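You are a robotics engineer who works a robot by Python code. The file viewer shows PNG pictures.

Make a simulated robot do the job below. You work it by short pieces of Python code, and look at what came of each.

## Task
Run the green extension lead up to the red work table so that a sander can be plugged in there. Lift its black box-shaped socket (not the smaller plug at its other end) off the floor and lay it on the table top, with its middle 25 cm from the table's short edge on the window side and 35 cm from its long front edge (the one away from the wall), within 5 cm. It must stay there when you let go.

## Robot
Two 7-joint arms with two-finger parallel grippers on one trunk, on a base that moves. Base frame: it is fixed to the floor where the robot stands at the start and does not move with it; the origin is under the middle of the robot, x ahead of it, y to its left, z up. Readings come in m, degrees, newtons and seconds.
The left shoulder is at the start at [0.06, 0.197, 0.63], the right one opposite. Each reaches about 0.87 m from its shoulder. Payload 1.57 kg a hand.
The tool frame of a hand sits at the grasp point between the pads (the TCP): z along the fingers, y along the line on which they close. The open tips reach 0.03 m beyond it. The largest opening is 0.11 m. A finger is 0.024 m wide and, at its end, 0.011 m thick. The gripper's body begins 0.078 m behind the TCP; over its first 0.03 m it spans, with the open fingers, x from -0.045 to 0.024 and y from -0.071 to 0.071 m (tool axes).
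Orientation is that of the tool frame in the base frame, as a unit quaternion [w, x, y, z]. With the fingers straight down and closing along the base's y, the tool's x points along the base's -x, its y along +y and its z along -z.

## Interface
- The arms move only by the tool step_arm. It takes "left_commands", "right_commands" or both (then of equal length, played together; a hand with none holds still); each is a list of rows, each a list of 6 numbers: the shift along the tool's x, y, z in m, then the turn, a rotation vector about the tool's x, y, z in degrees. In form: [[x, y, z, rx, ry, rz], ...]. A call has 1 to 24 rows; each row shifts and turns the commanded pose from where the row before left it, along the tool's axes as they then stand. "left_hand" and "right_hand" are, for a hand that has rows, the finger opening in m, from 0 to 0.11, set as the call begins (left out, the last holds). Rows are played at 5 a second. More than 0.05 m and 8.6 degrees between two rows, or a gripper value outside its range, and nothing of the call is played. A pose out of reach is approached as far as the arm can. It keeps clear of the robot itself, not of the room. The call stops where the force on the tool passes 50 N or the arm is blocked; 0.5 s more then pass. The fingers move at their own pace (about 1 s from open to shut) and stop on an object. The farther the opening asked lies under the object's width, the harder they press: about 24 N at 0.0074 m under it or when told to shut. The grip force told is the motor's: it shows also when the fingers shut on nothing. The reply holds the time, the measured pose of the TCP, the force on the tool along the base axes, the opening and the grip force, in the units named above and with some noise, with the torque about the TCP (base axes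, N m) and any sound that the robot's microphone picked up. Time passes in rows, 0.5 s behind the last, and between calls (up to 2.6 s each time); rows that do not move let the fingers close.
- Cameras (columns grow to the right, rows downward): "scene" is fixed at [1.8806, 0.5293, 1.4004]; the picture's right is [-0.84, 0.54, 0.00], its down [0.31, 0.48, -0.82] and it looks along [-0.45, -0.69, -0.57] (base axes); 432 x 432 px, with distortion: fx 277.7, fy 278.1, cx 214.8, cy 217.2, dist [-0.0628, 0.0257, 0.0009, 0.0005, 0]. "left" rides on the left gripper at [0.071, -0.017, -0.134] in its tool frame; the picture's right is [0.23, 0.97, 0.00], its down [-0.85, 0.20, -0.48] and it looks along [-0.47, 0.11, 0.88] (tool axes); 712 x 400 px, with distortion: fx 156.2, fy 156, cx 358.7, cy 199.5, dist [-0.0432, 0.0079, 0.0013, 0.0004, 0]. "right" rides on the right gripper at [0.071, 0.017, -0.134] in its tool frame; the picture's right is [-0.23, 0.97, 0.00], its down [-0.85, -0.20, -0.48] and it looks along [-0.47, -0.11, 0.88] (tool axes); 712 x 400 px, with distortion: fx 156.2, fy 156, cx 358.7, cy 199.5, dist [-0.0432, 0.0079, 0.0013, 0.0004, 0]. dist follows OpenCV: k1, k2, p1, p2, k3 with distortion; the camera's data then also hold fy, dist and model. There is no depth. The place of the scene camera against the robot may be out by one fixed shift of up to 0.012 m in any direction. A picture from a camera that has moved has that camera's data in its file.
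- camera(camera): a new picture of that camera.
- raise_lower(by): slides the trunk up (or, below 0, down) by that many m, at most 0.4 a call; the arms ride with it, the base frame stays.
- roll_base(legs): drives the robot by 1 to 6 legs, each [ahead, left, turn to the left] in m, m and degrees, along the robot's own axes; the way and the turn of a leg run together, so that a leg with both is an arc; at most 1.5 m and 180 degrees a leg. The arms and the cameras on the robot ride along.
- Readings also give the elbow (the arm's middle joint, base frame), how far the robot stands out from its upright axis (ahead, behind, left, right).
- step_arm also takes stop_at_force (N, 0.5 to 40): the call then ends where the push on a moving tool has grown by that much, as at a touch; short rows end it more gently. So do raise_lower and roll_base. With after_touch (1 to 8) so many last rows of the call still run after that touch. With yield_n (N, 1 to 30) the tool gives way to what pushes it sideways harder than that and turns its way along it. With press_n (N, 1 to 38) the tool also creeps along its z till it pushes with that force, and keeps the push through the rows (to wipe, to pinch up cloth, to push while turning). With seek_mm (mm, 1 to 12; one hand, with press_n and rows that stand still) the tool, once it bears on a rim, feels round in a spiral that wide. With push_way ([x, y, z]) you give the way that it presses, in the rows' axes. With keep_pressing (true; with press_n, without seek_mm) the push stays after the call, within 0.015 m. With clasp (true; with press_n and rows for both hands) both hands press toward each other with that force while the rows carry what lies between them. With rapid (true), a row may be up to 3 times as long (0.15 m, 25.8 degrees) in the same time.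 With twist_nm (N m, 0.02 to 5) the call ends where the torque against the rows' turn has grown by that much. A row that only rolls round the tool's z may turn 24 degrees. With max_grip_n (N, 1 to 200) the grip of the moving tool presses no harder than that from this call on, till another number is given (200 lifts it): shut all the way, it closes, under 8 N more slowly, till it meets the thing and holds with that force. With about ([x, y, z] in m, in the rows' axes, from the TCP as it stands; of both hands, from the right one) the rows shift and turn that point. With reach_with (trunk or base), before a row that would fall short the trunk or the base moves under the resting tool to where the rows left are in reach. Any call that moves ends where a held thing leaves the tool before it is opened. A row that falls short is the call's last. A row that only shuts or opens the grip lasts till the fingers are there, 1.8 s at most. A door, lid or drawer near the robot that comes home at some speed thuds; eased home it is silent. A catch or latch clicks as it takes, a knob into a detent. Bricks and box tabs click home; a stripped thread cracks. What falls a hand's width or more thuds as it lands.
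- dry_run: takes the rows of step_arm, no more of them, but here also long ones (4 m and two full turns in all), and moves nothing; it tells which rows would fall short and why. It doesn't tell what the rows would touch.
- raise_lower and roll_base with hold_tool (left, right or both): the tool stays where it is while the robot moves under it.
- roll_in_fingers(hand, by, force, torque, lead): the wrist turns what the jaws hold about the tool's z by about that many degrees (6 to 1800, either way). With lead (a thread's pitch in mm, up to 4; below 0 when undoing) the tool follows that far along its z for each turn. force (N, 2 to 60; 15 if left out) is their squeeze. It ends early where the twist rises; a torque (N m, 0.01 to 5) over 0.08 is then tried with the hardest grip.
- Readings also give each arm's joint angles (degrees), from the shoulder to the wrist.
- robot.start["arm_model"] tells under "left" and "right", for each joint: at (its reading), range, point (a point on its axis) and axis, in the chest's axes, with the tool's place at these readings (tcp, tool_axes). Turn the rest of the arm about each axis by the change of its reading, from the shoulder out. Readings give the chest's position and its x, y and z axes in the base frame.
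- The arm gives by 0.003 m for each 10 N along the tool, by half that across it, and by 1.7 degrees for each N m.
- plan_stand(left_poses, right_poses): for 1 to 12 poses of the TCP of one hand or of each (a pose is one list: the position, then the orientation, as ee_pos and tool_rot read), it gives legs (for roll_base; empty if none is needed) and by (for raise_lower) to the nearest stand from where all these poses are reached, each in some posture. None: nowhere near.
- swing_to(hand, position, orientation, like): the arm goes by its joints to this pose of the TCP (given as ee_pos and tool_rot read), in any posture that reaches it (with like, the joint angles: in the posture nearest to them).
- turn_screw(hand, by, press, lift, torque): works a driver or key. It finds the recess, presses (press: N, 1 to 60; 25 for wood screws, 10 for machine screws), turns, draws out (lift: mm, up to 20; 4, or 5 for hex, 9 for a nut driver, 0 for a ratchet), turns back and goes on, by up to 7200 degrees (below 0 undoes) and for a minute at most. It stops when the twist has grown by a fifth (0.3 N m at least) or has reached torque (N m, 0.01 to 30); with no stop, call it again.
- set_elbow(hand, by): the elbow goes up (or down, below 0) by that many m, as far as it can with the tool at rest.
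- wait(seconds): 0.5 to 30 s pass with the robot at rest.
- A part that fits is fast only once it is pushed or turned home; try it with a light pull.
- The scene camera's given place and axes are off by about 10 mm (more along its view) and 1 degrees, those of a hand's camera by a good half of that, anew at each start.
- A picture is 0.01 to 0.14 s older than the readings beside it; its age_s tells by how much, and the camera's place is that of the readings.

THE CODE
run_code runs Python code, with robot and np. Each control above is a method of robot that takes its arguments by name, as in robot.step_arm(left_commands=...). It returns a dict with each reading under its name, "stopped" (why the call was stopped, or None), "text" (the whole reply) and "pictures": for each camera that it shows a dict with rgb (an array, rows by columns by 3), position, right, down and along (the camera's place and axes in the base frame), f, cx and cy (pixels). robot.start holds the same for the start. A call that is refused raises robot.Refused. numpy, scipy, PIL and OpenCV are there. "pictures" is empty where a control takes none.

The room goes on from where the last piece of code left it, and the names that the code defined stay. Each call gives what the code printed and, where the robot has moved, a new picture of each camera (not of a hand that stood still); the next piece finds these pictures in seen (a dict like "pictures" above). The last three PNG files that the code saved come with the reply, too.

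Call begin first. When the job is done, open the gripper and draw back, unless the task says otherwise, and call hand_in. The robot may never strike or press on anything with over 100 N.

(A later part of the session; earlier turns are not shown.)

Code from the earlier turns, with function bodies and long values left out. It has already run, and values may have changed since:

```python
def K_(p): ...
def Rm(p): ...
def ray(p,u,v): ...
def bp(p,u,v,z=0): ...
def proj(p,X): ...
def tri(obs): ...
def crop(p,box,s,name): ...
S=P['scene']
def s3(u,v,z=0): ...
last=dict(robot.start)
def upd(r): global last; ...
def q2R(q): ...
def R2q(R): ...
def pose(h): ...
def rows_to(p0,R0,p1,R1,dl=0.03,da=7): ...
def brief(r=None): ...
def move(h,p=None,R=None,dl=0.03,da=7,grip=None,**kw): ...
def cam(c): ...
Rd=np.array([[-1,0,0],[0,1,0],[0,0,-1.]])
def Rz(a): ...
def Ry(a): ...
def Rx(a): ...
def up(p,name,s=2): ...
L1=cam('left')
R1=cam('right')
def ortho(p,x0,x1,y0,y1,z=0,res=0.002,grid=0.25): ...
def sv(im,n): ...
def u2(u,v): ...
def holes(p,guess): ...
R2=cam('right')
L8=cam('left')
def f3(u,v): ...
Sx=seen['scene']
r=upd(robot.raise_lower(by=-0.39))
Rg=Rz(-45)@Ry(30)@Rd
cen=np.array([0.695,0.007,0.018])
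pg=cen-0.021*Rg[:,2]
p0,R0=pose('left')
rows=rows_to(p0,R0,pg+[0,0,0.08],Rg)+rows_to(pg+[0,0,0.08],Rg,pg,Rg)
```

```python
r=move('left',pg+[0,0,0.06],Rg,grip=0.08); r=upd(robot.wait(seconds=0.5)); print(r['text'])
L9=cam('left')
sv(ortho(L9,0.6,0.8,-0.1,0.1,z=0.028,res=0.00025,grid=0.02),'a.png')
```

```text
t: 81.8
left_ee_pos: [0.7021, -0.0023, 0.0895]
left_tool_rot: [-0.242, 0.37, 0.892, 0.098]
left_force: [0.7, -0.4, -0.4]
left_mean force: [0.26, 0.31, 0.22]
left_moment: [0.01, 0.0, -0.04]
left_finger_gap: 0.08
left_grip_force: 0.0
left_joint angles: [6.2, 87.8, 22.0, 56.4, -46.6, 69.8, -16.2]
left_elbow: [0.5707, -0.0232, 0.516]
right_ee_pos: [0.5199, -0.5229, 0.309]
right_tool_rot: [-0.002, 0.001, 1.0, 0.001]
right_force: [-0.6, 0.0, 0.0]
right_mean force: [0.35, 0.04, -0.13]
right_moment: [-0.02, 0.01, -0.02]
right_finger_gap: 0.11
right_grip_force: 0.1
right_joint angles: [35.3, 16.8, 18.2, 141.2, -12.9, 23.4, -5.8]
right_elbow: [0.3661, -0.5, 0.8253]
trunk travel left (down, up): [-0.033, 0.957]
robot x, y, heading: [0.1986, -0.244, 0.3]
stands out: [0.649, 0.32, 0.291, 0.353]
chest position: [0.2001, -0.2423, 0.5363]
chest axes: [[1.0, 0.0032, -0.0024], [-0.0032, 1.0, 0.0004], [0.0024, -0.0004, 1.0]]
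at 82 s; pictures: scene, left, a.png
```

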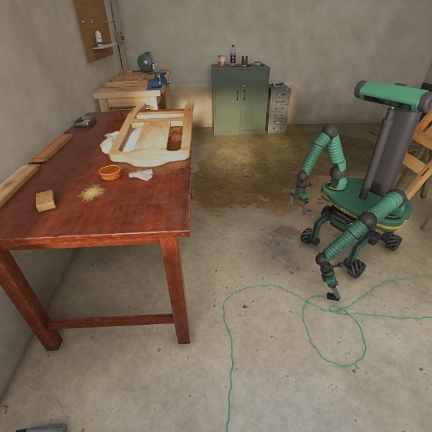

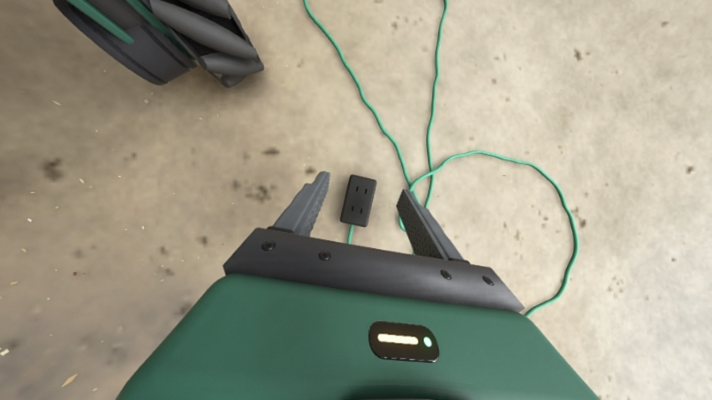

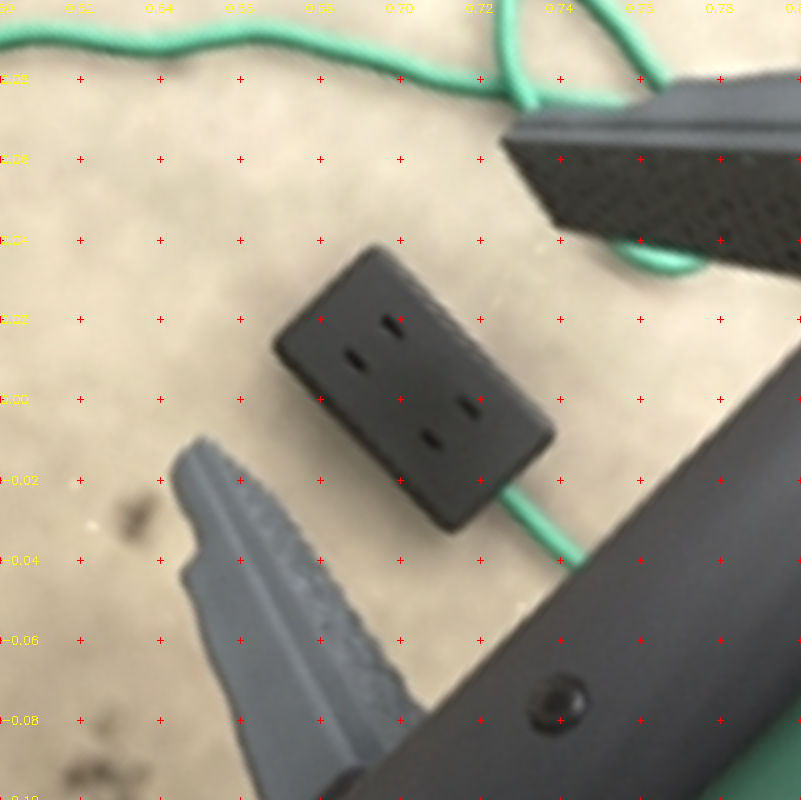

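```python
cen=np.array([0.699,0.005,0.017]); pg=cen-0.021*Rg[:,2]
r=move('left',pg+[0,0,0.02],Rg,dl=0.01,stop_at_force=6); brief(r)
r=move('left',pg,Rg,dl=0.004,stop_at_force=5); r=upd(robot.wait(seconds=0.5)); print(r['text'])
L10=cam('left'); crop(L10,(260,120,460,280),5,'a.png')
```

```text
t 83.6 | stopped None | left_ee_pos [0.7079, -0.001, 0.0599] | left_tool_rot [-0.239, 0.37, 0.893, 0.097] | left_force [0.1, -0.3, 0.3] | left_finger_gap 0.08 | right_ee_pos [0.5199, -0.5229, 0.309] | right_tool_rot [-0.002, 0.001, 1.0, 0.001] | right_force [0.0, -0.6, -0.3] | right_finger_gap 0.11 | robot x, y, heading [0.1986, -0.244, 0.3] | trunk travel left (down, up) [-0.033, 0.957] | 
t: 86.0
left_ee_pos: [0.7066, -0.0034, 0.0357]
left_tool_rot: [-0.238, 0.369, 0.893, 0.102]
left_force: [-0.3, 0.4, -0.5]
left_mean force: [0.26, 0.2, 0.66]
left_moment: [-0.03, 0.04, 0.03]
left_finger_gap: 0.08
left_grip_force: 0.0
left_joint angles: [3.1, 100.0, 21.3, 40.0, -46.0, 71.0, -20.1]
left_elbow: [0.5593, -0.042, 0.4498]
right_ee_pos: [0.5199, -0.5229, 0.309]
right_tool_rot: [-0.002, 0.001, 1.0, 0.001]
right_force: [-0.5, 0.0, -0.3]
right_mean force: [0.08, 0.04, 0.38]
right_moment: [-0.02, 0.03, 0.03]
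right_finger_gap: 0.11
right_grip_force: 0.1
right_joint angles: [35.3, 16.8, 18.2, 141.2, -12.9, 23.4, -5.7]
right_elbow: [0.3661, -0.5, 0.8253]
trunk travel left (down, up): [-0.033, 0.957]
robot x, y, heading: [0.1986, -0.244, 0.3]
stands out: [0.651, 0.32, 0.292, 0.353]
chest position: [0.2001, -0.2423, 0.5363]
chest axes: [[1.0, 0.0032, -0.0023], [-0.0032, 1.0, 0.0004], [0.0023, -0.0004, 1.0]]
at 86 s; pictures: scene, left, a.png
```

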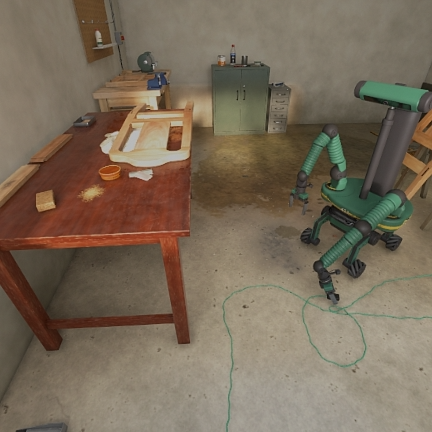

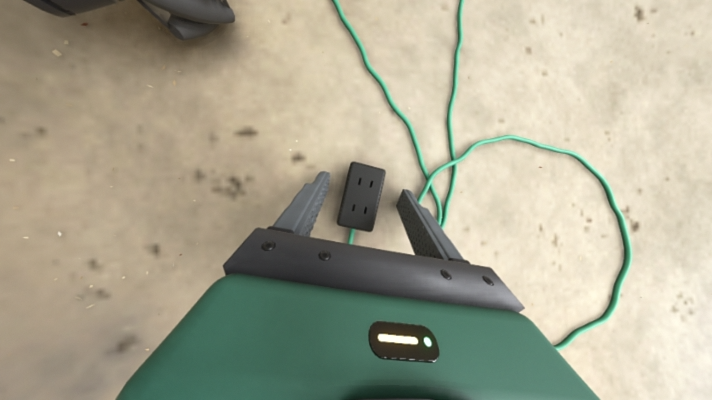

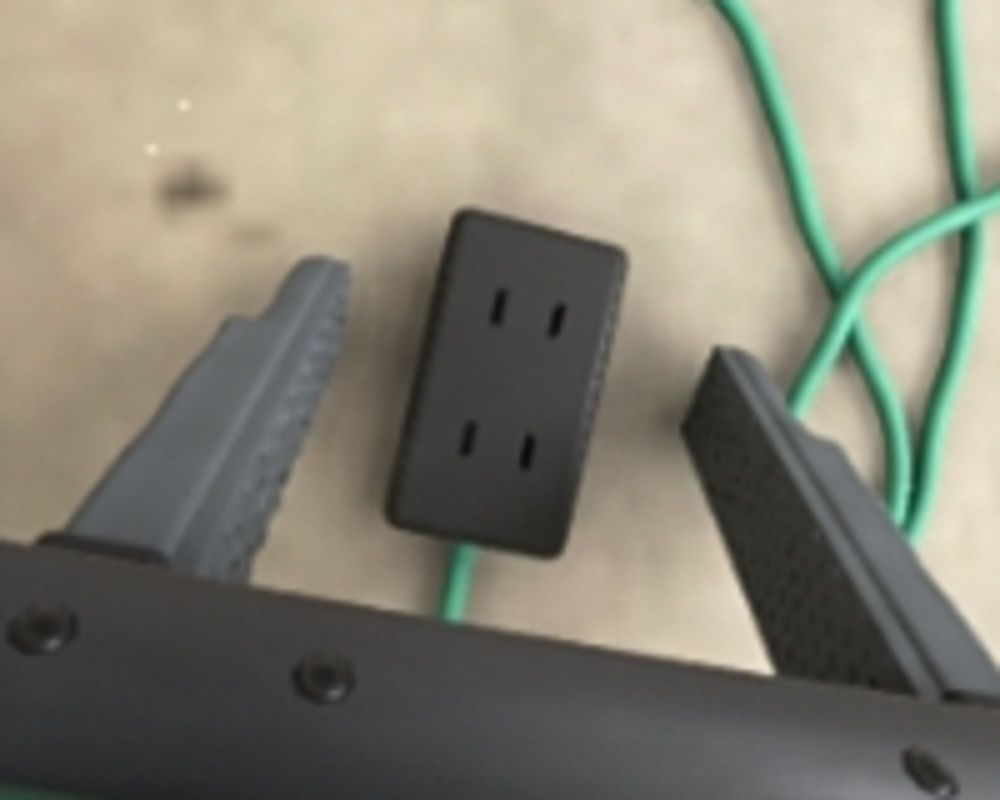

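```python
r=upd(robot.step_arm(left_commands=[[0]*6]*7,left_hand=0.0,max_grip_n=30)); print(r['text'])
Lg=cam('left'); pgr,Rgr=pose('left')
crop(Lg,(260,120,460,280),4,'a.png')
r=move('left',pgr+[0,0,0.10],dl=0.015); r=upd(robot.wait(seconds=1)); print(r['text'])
L11=cam('left'); crop(L11,(260,120,460,280),4,'b.png')
```

```text
t: 87.9
left_ee_pos: [0.7064, -0.0023, 0.0341]
left_tool_rot: [-0.237, 0.369, 0.893, 0.101]
left_force: [0.2, -0.4, 0.3]
left_mean force: [0.15, -0.02, 0.3]
left_moment: [0.04, 0.07, -0.01]
left_finger_gap: 0.0389
left_grip_force: 24.3
left_joint angles: [3.3, 99.6, 21.2, 40.8, -46.0, 70.5, -20.0]
left_elbow: [0.5595, -0.0418, 0.4528]
right_ee_pos: [0.5199, -0.5229, 0.309]
right_tool_rot: [-0.002, 0.001, 1.0, 0.001]
right_force: [0.2, 0.0, -0.1]
right_mean force: [-0.03, -0.09, 0.12]
right_moment: [0.01, 0.02, -0.04]
right_finger_gap: 0.11
right_grip_force: 0.1
right_joint angles: [35.3, 16.8, 18.2, 141.2, -12.9, 23.4, -5.7]
right_elbow: [0.3661, -0.5, 0.8253]
left joints allow a turn about the tool's z of: [150.0, -200.0]
trunk travel left (down, up): [-0.033, 0.957]
robot x, y, heading: [0.1986, -0.244, 0.3]
stands out: [0.651, 0.32, 0.289, 0.353]
chest position: [0.2, -0.2423, 0.5363]
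chest axes: [[1.0, 0.0032, -0.0023], [-0.0032, 1.0, 0.0004], [0.0023, -0.0004, 1.0]]
t: 90.8
left_ee_pos: [0.7067, -0.0038, 0.135]
left_tool_rot: [-0.24, 0.369, 0.892, 0.102]
left_force: [0.5, -0.1, -0.8]
left_mean force: [-0.31, 0.0, -0.73]
left_moment: [0.02, 0.04, 0.0]
left_finger_gap: 0.0389
left_grip_force: 24.3
left_joint angles: [7.6, 80.8, 23.2, 62.9, -46.4, 71.2, -15.0]
left_elbow: [0.5706, -0.0142, 0.5532]
right_ee_pos: [0.5199, -0.5229, 0.309]
right_tool_rot: [-0.002, 0.001, 1.0, 0.001]
right_force: [0.0, 0.5, 0.8]
right_mean force: [0.18, -0.1, 0.0]
right_moment: [0.0, 0.03, 0.01]
right_finger_gap: 0.11
right_grip_force: 0.1
right_joint angles: [35.3, 17.0, 18.1, 141.2, -13.1, 23.3, -5.6]
right_elbow: [0.3649, -0.5005, 0.8256]
trunk travel left (down, up): [-0.033, 0.957]
robot x, y, heading: [0.1986, -0.244, 0.3]
stands out: [0.652, 0.32, 0.291, 0.353]
chest position: [0.2005, -0.2419, 0.536]
chest axes: [[1.0, 0.0032, -0.0024], [-0.0032, 1.0, 0.0003], [0.0024, -0.0003, 1.0]]
at 91 s; pictures: scene, left, a.png, b.png
```

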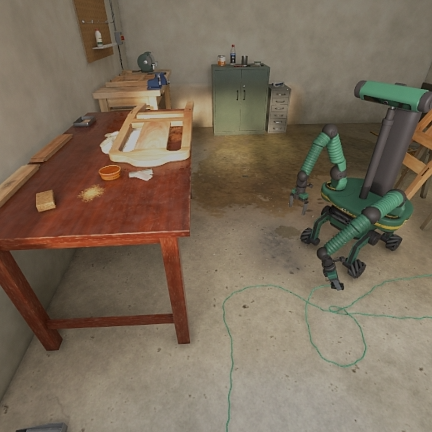

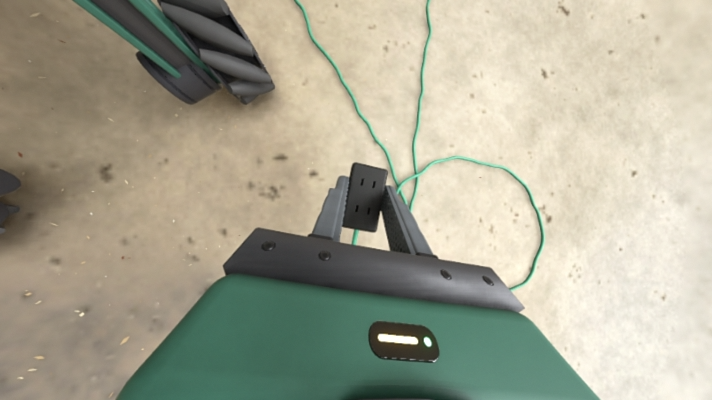

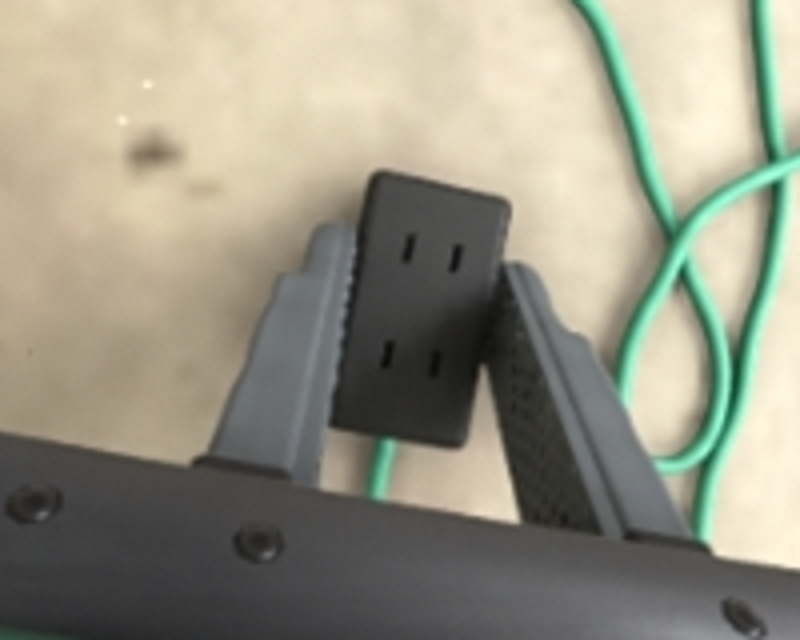

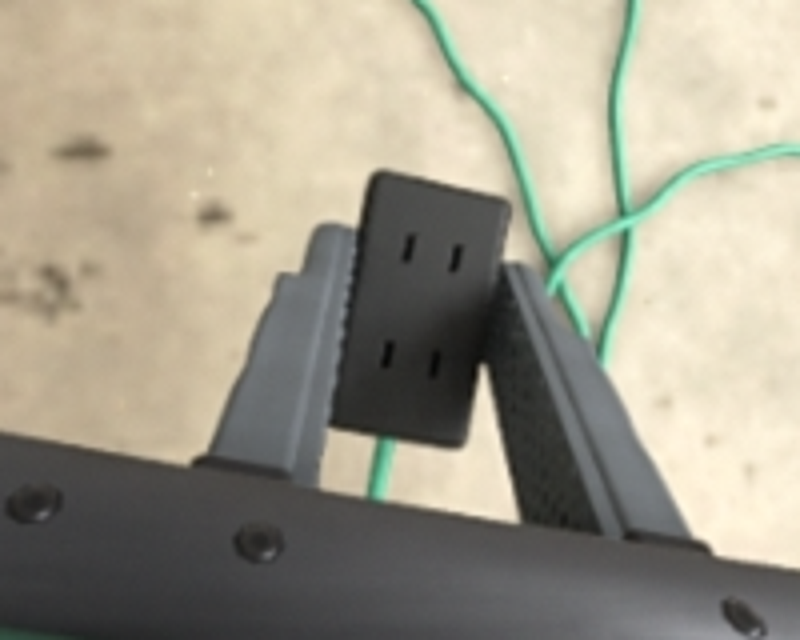

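```python
def mf(): 
    r=upd(robot.wait(seconds=1)); print('F',r['left_mean force'],'pos',r['left_ee_pos'],'gap',r['left_finger_gap']); return r
r=move('left',[0.76,0.03,0.28],dl=0.015)
r=upd(robot.raise_lower(by=0.35,stop_at_force=8)); brief(r); mf()
crop(cam('scene'),(200,100,432,400),4,'a.png')
```

```text
t 115.7 | stopped None | left_ee_pos [0.7599, 0.0305, 0.6289] | left_tool_rot [-0.24, 0.369, 0.892, 0.102] | left_force [0.2, -0.3, -1.5] | left_finger_gap 0.0389 | right_ee_pos [0.5208, -0.5241, 0.6581] | right_tool_rot [-0.002, 0.001, 1.0, 0.001] | right_force [-0.4, 0.4, 0.5] | right_finger_gap 0.11 | robot x, y, heading [0.1986, -0.244, 0.3] | trunk travel left (down, up) [-0.383, 0.607] | 
F [0.22, 0.2, -0.86] pos [0.7599, 0.0305, 0.6289] gap 0.0389
at 117 s; pictures: scene, right, left, a.png
```

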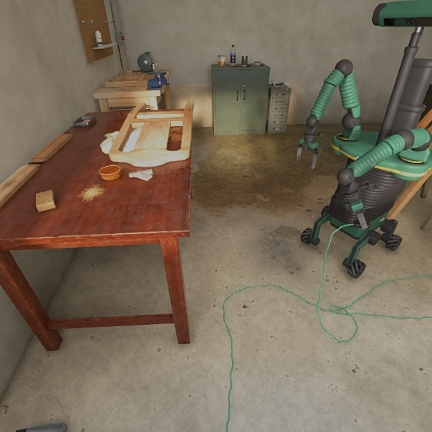

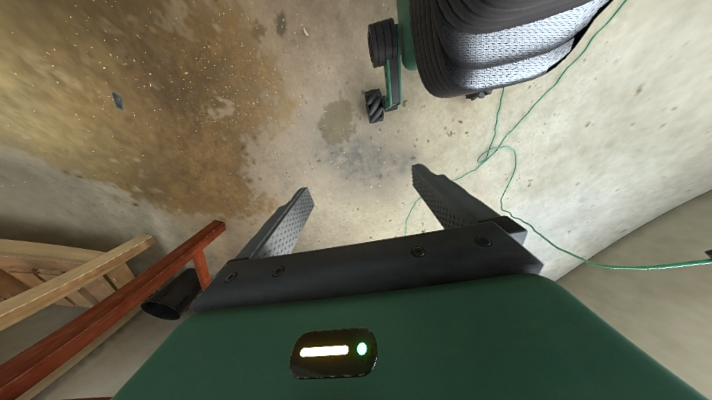

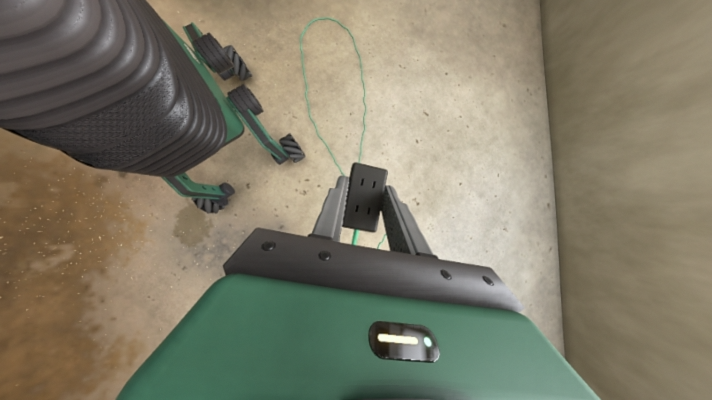

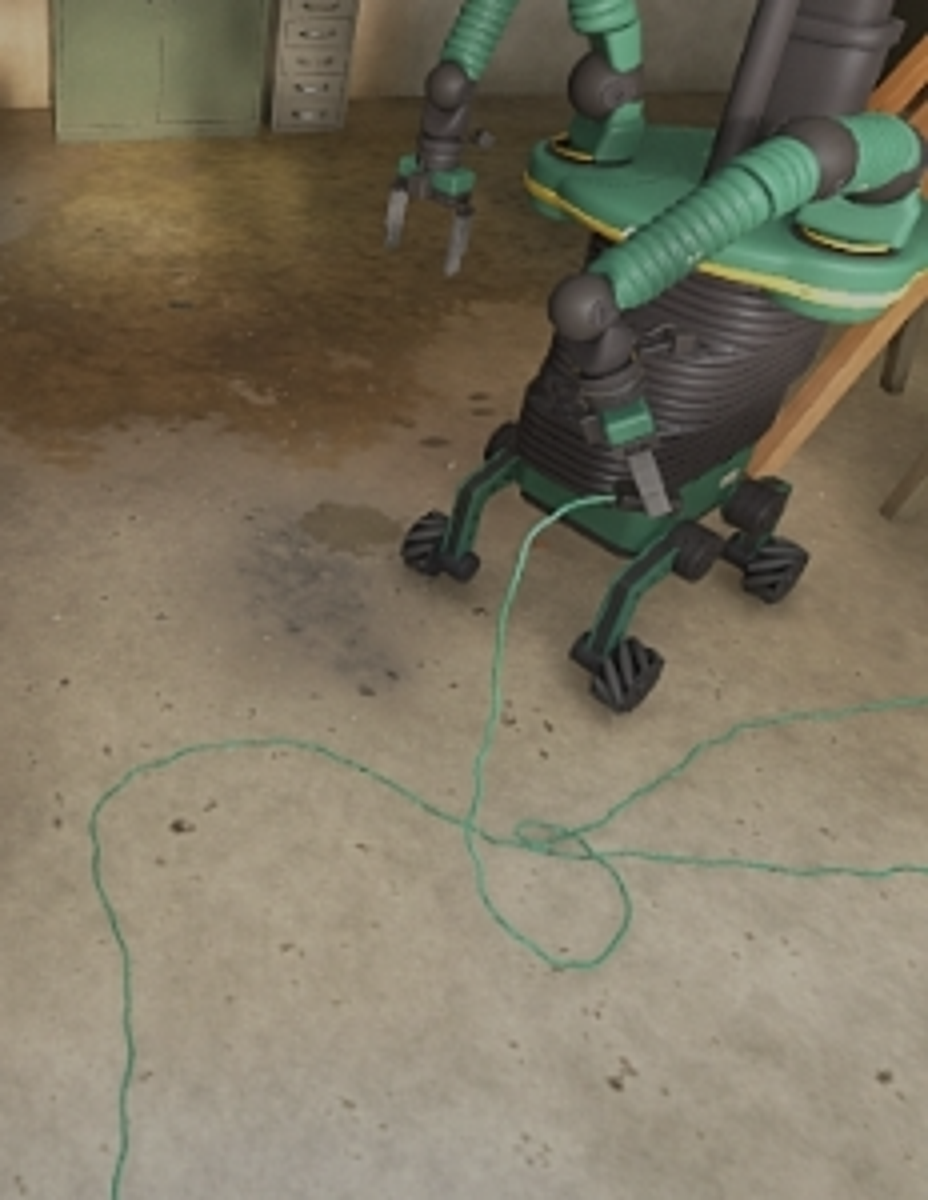

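```python
# socket-level orientation at yaw a (a = direction in which the lead leaves the socket)
def Rs(a): return Rz(a+45)@Rgr
p0,R0=pose('left'); rows=[]
way=[([0.76,0.03,0.66],15),([0.78,0.06,0.68],75),([0.80,0.10,0.70],130)]
for p,a in way:
    rows+=rows_to(p0,R0,np.array(p),Rs(a),da=8); p0,R0=np.array(p),Rs(a)
print(len(rows)); print(robot.dry_run(left_commands=rows)['text'])
r=upd(robot.step_arm(left_commands=rows)); print(r['text'])
crop(cam('scene'),(200,100,432,400),4,'a.png')
```

```text
23
every row is in reach
t: 118.7
left_ee_pos: [0.7593, 0.0297, 0.6529]
left_tool_rot: [-0.257, -0.001, 0.966, 0.002]
left_force: [0.0, 0.2, -0.6]
left_moment: [-0.01, 0.03, -0.01]
left_finger_gap: 0.0389
left_grip_force: 24.3
left_joint angles: [9.1, 86.7, 26.0, 11.6, -28.7, 112.5, -4.5]
left_elbow: [0.5685, -0.01, 0.871]
left hand out of reach, approached as far as the arm can: row 7 (row 7: the arm is stretched; short by 0.004 m and 7.0 degrees)
right_ee_pos: [0.5209, -0.524, 0.6582]
right_tool_rot: [-0.002, 0.0, 1.0, 0.001]
right_force: [0.7, -0.3, 0.3]
right_moment: [0.0, 0.0, -0.03]
right_finger_gap: 0.11
right_grip_force: 0.1
right_joint angles: [35.3, 16.6, 18.0, 141.3, -12.7, 23.4, -6.1]
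right_elbow: [0.3666, -0.498, 1.1782]
left joints allow a turn about the tool's z of: [170.0, -170.0]
trunk travel left (down, up): [-0.383, 0.607]
robot x, y, heading: [0.1986, -0.244, 0.3]
stands out: [0.734, 0.32, 0.326, 0.353]
chest position: [0.2022, -0.2423, 0.8857]
chest axes: [[1.0, 0.0032, -0.0025], [-0.0032, 1.0, 0.0], [0.0025, 0.0, 1.0]]
at 119 s; pictures: scene, left, a.png
```

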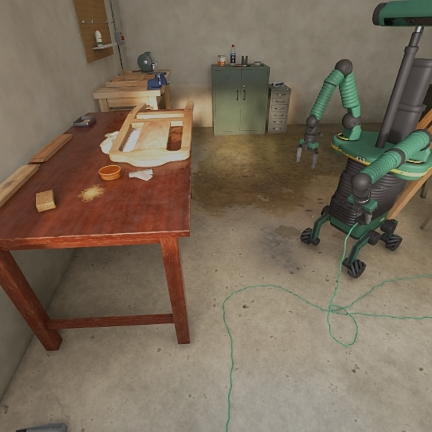

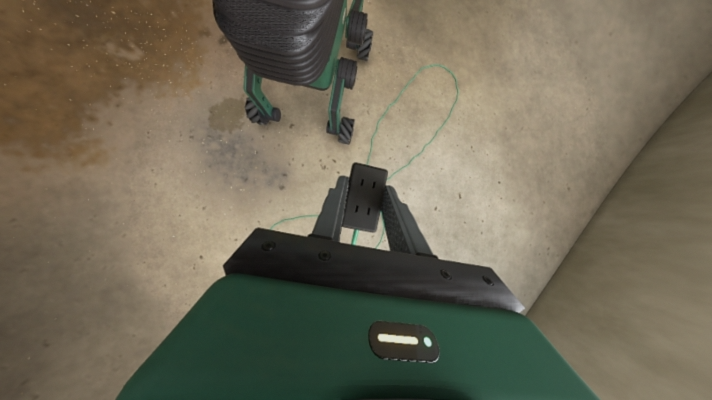

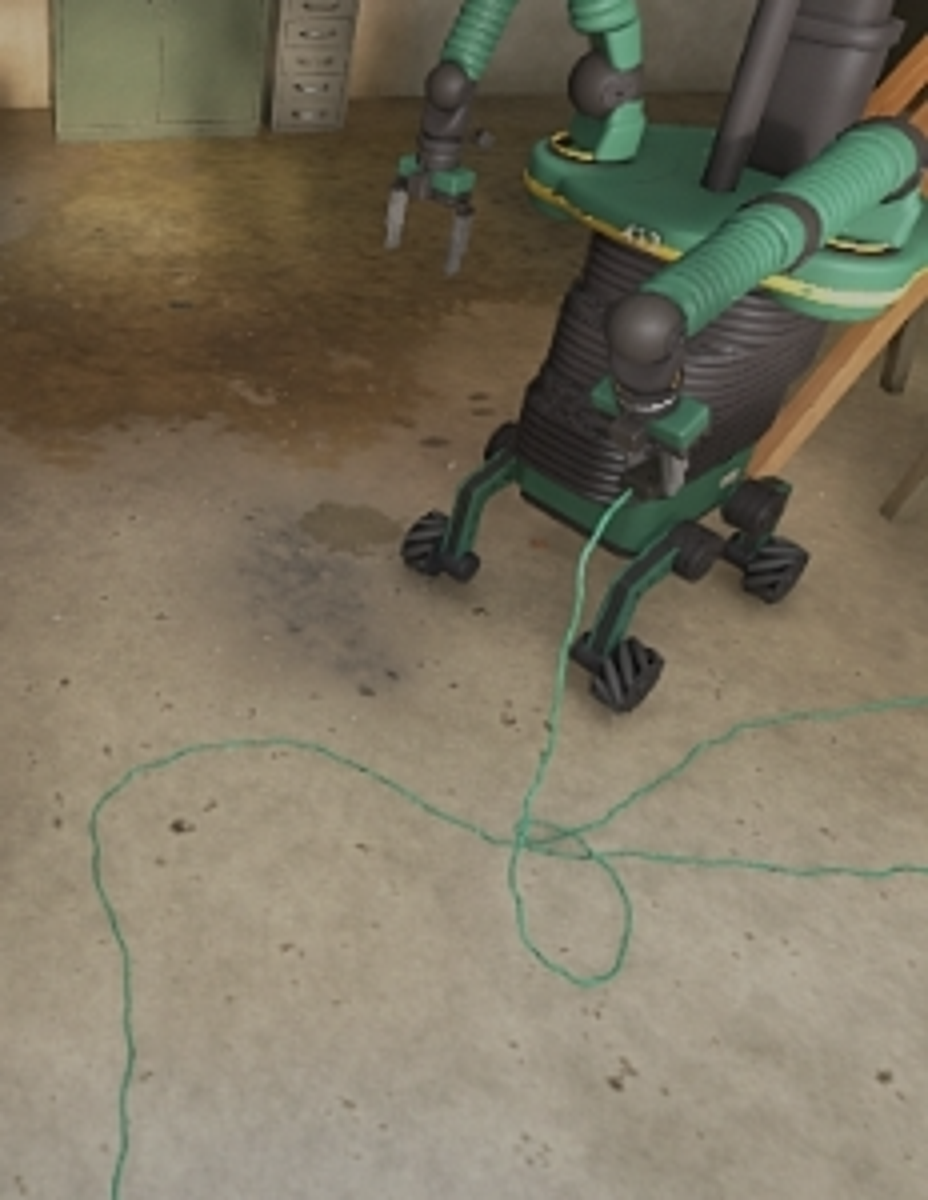

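```python
r=move('left',[0.70,0.04,0.60],dl=0.02); brief(r)
p0,R0=pose('left'); rows=[]
way=[([0.70,0.05,0.60],45),([0.74,0.06,0.63],90),([0.80,0.08,0.66],135)]
for p,a in way:
    rows+=rows_to(p0,R0,np.array(p),Rs(a),da=7); p0,R0=np.array(p),Rs(a)
print(len(rows)); print(robot.dry_run(left_commands=rows)['text'])
r=upd(robot.step_arm(left_commands=rows)); print(r['text'])
crop(cam('scene'),(200,100,432,400),4,'a.png')
```

```text
t 120.3 | stopped None | left_ee_pos [0.6998, 0.0401, 0.5994] | left_tool_rot [-0.257, 0.0, 0.966, 0.002] | left_force [-0.1, 1.4, -0.9] | left_finger_gap 0.0389 | right_ee_pos [0.5208, -0.5239, 0.6583] | right_tool_rot [-0.002, 0.001, 1.0, 0.001] | right_force [-1.0, 0.0, 0.6] | right_finger_gap 0.11 | robot x, y, heading [0.1986, -0.244, 0.3] | trunk travel left (down, up) [-0.383, 0.607] | 
21
every row is in reach
t: 125.0
left_ee_pos: [0.7999, 0.0797, 0.6596]
left_tool_rot: [0.101, 0.894, -0.365, 0.239]
left_force: [1.2, 0.6, 0.2]
left_moment: [-0.02, -0.07, -0.01]
left_finger_gap: 0.0391
left_grip_force: 23.9
left_joint angles: [39.1, 50.5, 21.1, 86.7, 21.2, 36.8, 92.4]
left_elbow: [0.4698, 0.1095, 1.0605]
right_ee_pos: [0.5209, -0.5237, 0.6583]
right_tool_rot: [-0.002, 0.001, 1.0, 0.001]
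right_force: [0.0, 0.0, 0.2]
right_moment: [0.03, 0.01, -0.03]
right_finger_gap: 0.11
right_grip_force: 0.2
right_joint angles: [35.3, 16.9, 18.1, 141.3, -13.1, 23.2, -5.6]
right_elbow: [0.3661, -0.4997, 1.1754]
left joints allow a turn about the tool's z of: [320.0, -100.0]
trunk travel left (down, up): [-0.383, 0.607]
robot x, y, heading: [0.1986, -0.244, 0.3]
stands out: [0.64, 0.32, 0.468, 0.353]
chest position: [0.2003, -0.2411, 0.8866]
chest axes: [[1.0, 0.0032, -0.0023], [-0.0032, 1.0, -0.0004], [0.0023, 0.0005, 1.0]]
at 125 s; pictures: scene, left, a.png
```

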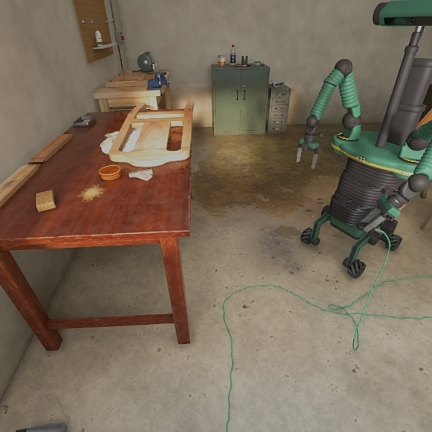

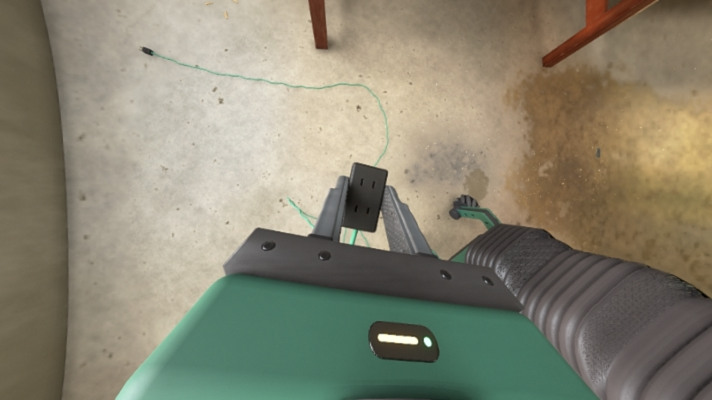

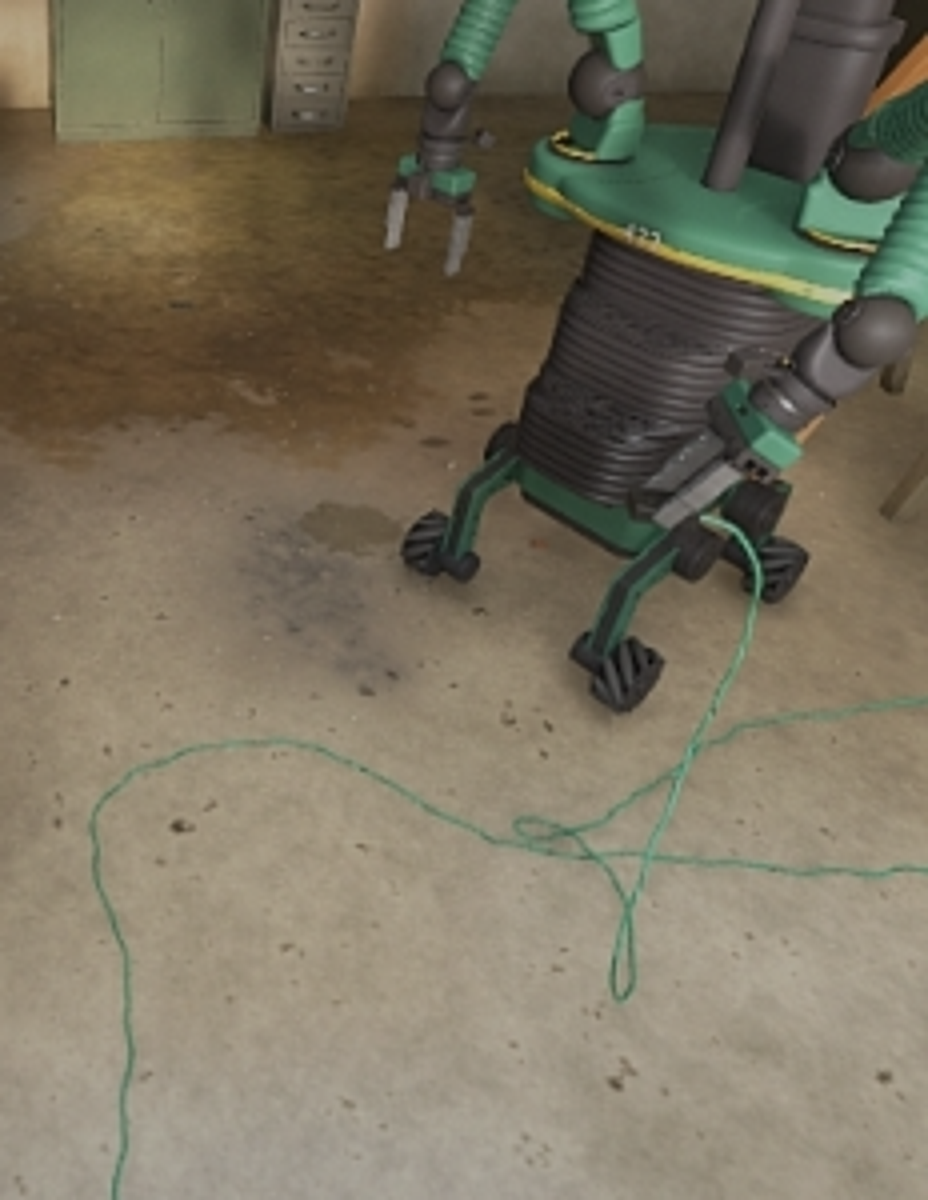

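```python
r=upd(robot.raise_lower(by=0.38,stop_at_force=8)); brief(r); mf()
crop(cam('scene'),(200,60,432,400),3.5,'a.png')
```

```text
t 150.2 | stopped None | left_ee_pos [0.8002, 0.0809, 1.0394] | left_tool_rot [0.103, 0.893, -0.367, 0.24] | left_force [-0.1, 0.6, -1.6] | left_finger_gap 0.0392 | right_ee_pos [0.5198, -0.5226, 1.0395] | right_tool_rot [-0.002, 0.001, 1.0, 0.001] | right_force [-0.6, 0.1, 0.0] | right_finger_gap 0.11 | robot x, y, heading [0.1986, -0.244, 0.3] | trunk travel left (down, up) [-0.763, 0.227] | 
F [0.09, -0.01, -0.94] pos [0.8004, 0.0809, 1.0394] gap 0.0392
at 151 s; pictures: scene, right, left, a.png
```

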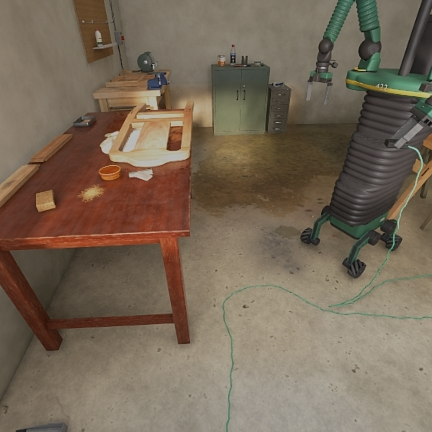

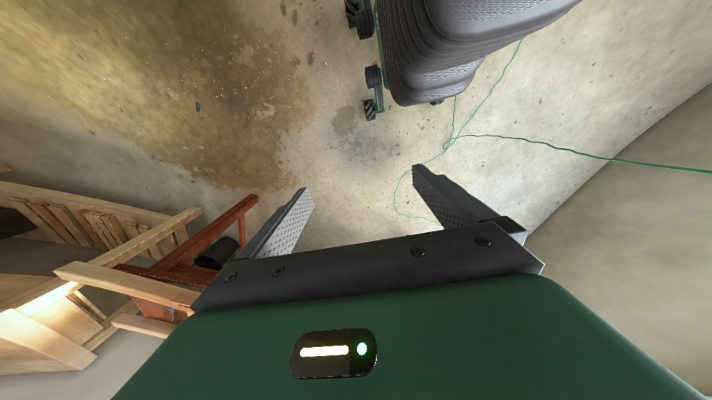

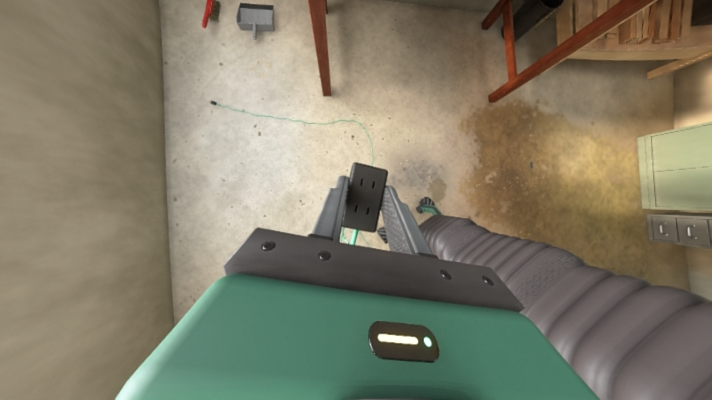

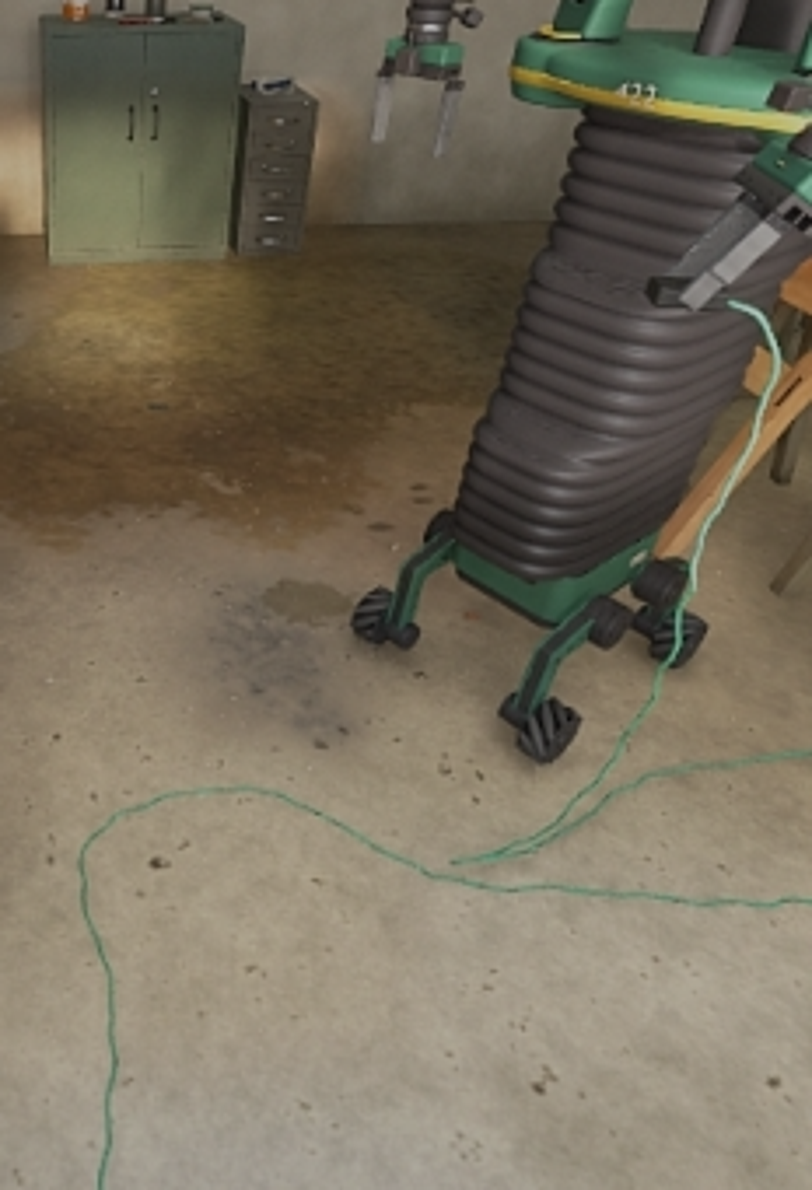

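```python
r=upd(robot.roll_base(legs=[[0.0,-0.02,-30]],stop_at_force=8)); brief(r)
def base():
    x,y,h=last['robot x, y, heading']; return np.array([x,y,0]),Rz(h)
b,Rb=base()
r=move('left',b+Rb@[0.48,0.54,1.08],Rs(135),dl=0.02,da=6); print(r['text'])
r=upd(robot.roll_base(legs=[[0.4,0,0]],stop_at_force=8)); brief(r); mf()
crop(cam('scene'),(100,60,432,400),3.5,'a.png')
```

```text
t 155.9 | stopped None | left_ee_pos [0.8757, -0.2869, 1.04] | left_tool_rot [0.162, 0.765, -0.588, 0.204] | left_force [0.3, -0.1, -1.3] | left_finger_gap 0.0392 | right_ee_pos [0.3289, -0.6654, 1.0397] | right_tool_rot [-0.001, 0.263, 0.965, 0.001] | right_force [-0.1, -0.3, 0.3] | right_finger_gap 0.11 | robot x, y, heading [0.1975, -0.2616, -30.4] | trunk travel left (down, up) [-0.763, 0.227] | 
t: 159.6
left_ee_pos: [0.884, -0.0382, 1.0798]
left_tool_rot: [0.1, 0.893, -0.368, 0.24]
left_force: [0.2, 0.0, -0.9]
left_moment: [-0.02, -0.06, 0.01]
left_finger_gap: 0.0392
left_grip_force: 24.6
left_joint angles: [62.0, 41.9, 15.7, 92.5, 28.5, 37.5, 92.6]
left_elbow: [0.5513, -0.0075, 1.4764]
right_ee_pos: [0.3301, -0.6645, 1.0392]
right_tool_rot: [-0.001, 0.263, 0.965, 0.0]
right_force: [0.2, -0.8, 1.1]
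right_moment: [-0.03, -0.01, 0.04]
right_finger_gap: 0.11
right_grip_force: 0.1
right_joint angles: [35.3, 16.9, 18.1, 141.2, -13.0, 23.3, -5.8]
right_elbow: [0.2068, -0.5659, 1.5545]
left joints allow a turn about the tool's z of: [330.0, -90.0]
trunk travel left (down, up): [-0.763, 0.227]
robot x, y, heading: [0.1975, -0.2616, -30.4]
stands out: [0.515, 0.312, 0.621, 0.352]
chest position: [0.1985, -0.2605, 1.2656]
chest axes: [[0.8638, -0.5039, -0.0016], [0.5039, 0.8638, -0.0012], [0.002, 0.0002, 1.0]]
t 168.0 | stopped None | left_ee_pos [1.2325, -0.238, 1.0792] | left_tool_rot [0.1, 0.894, -0.366, 0.238] | left_force [0.5, -0.8, -0.5] | left_finger_gap 0.0392 | right_ee_pos [0.6825, -0.8678, 1.0394] | right_tool_rot [-0.001, 0.259, 0.966, 0.001] | right_force [0.4, -0.1, -0.4] | right_finger_gap 0.11 | robot x, y, heading [0.545, -0.4622, -30.0] | trunk travel left (down, up) [-0.762, 0.228] | 
F [-0.21, 0.39, -1.05] pos [1.2322, -0.2377, 1.0794] gap 0.0392
at 169 s; pictures: scene, right, left, a.png
```

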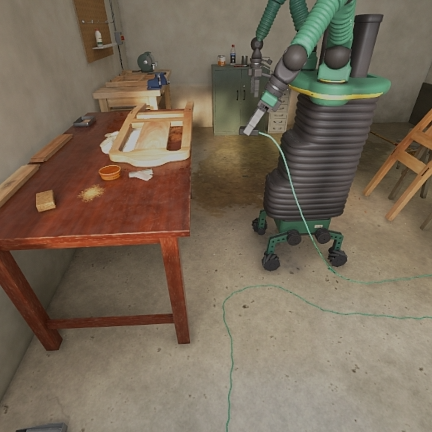

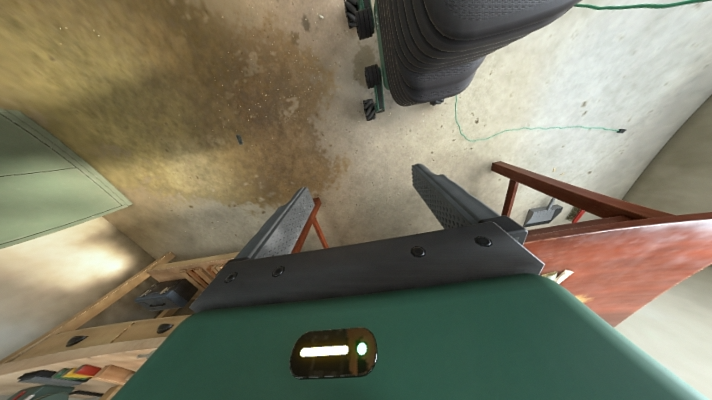

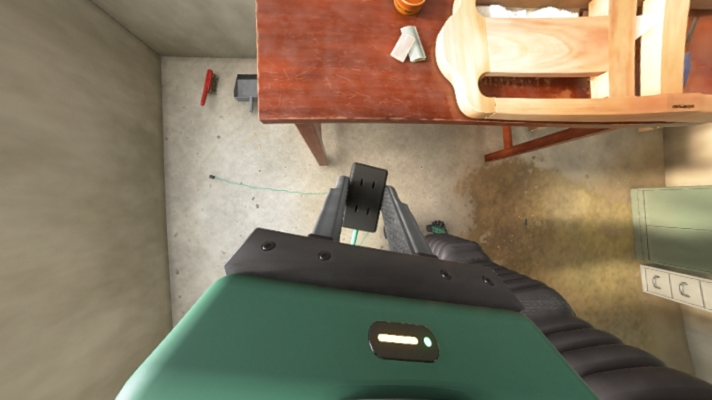

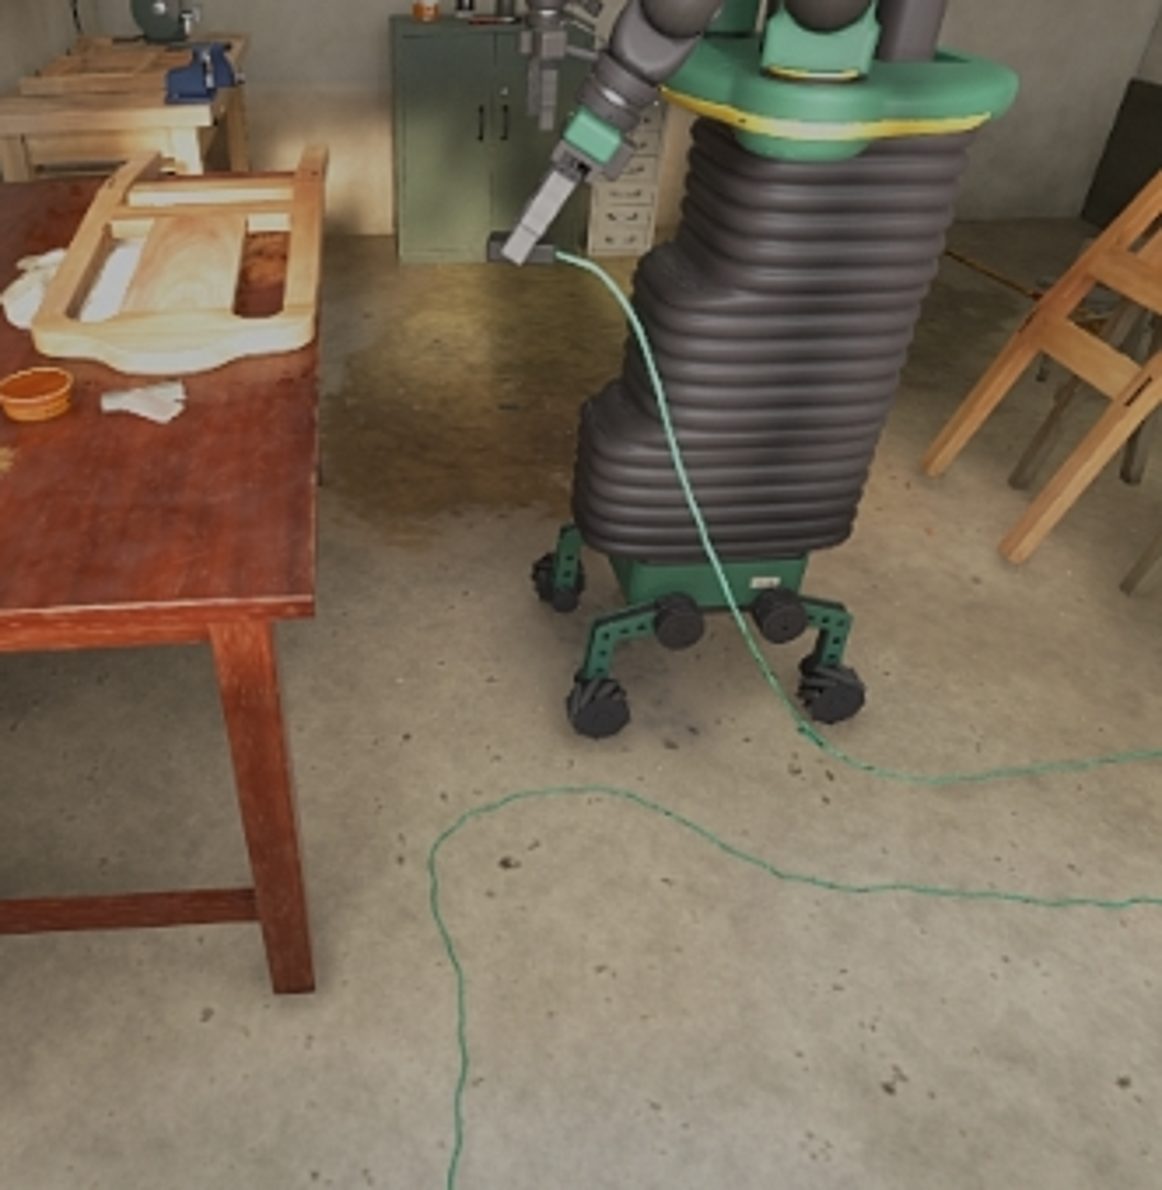

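```python
L12=cam('left')
print(bp(L12,259,121,0.80), bp(L12,256,2,0.80), bp(L12,440,121,0.80))
print(tri([(L12,259,120.5),(L8,*u2(667,400)),(R1,*u2(607,380)),(L1,*u2(1098,520))]))
crop(L12,(200,0,500,170),4,'a.png')
crop(cam('scene'),(300,235,370,305),12,'b.png')
```

```text
[ 1.539  -0.1577  0.8   ] [ 1.8339 -0.3283  0.8   ] [ 1.2803 -0.6079  0.8   ]
[ 1.5443 -0.1559  0.7997]
at 169 s; pictures: a.png, b.png
```

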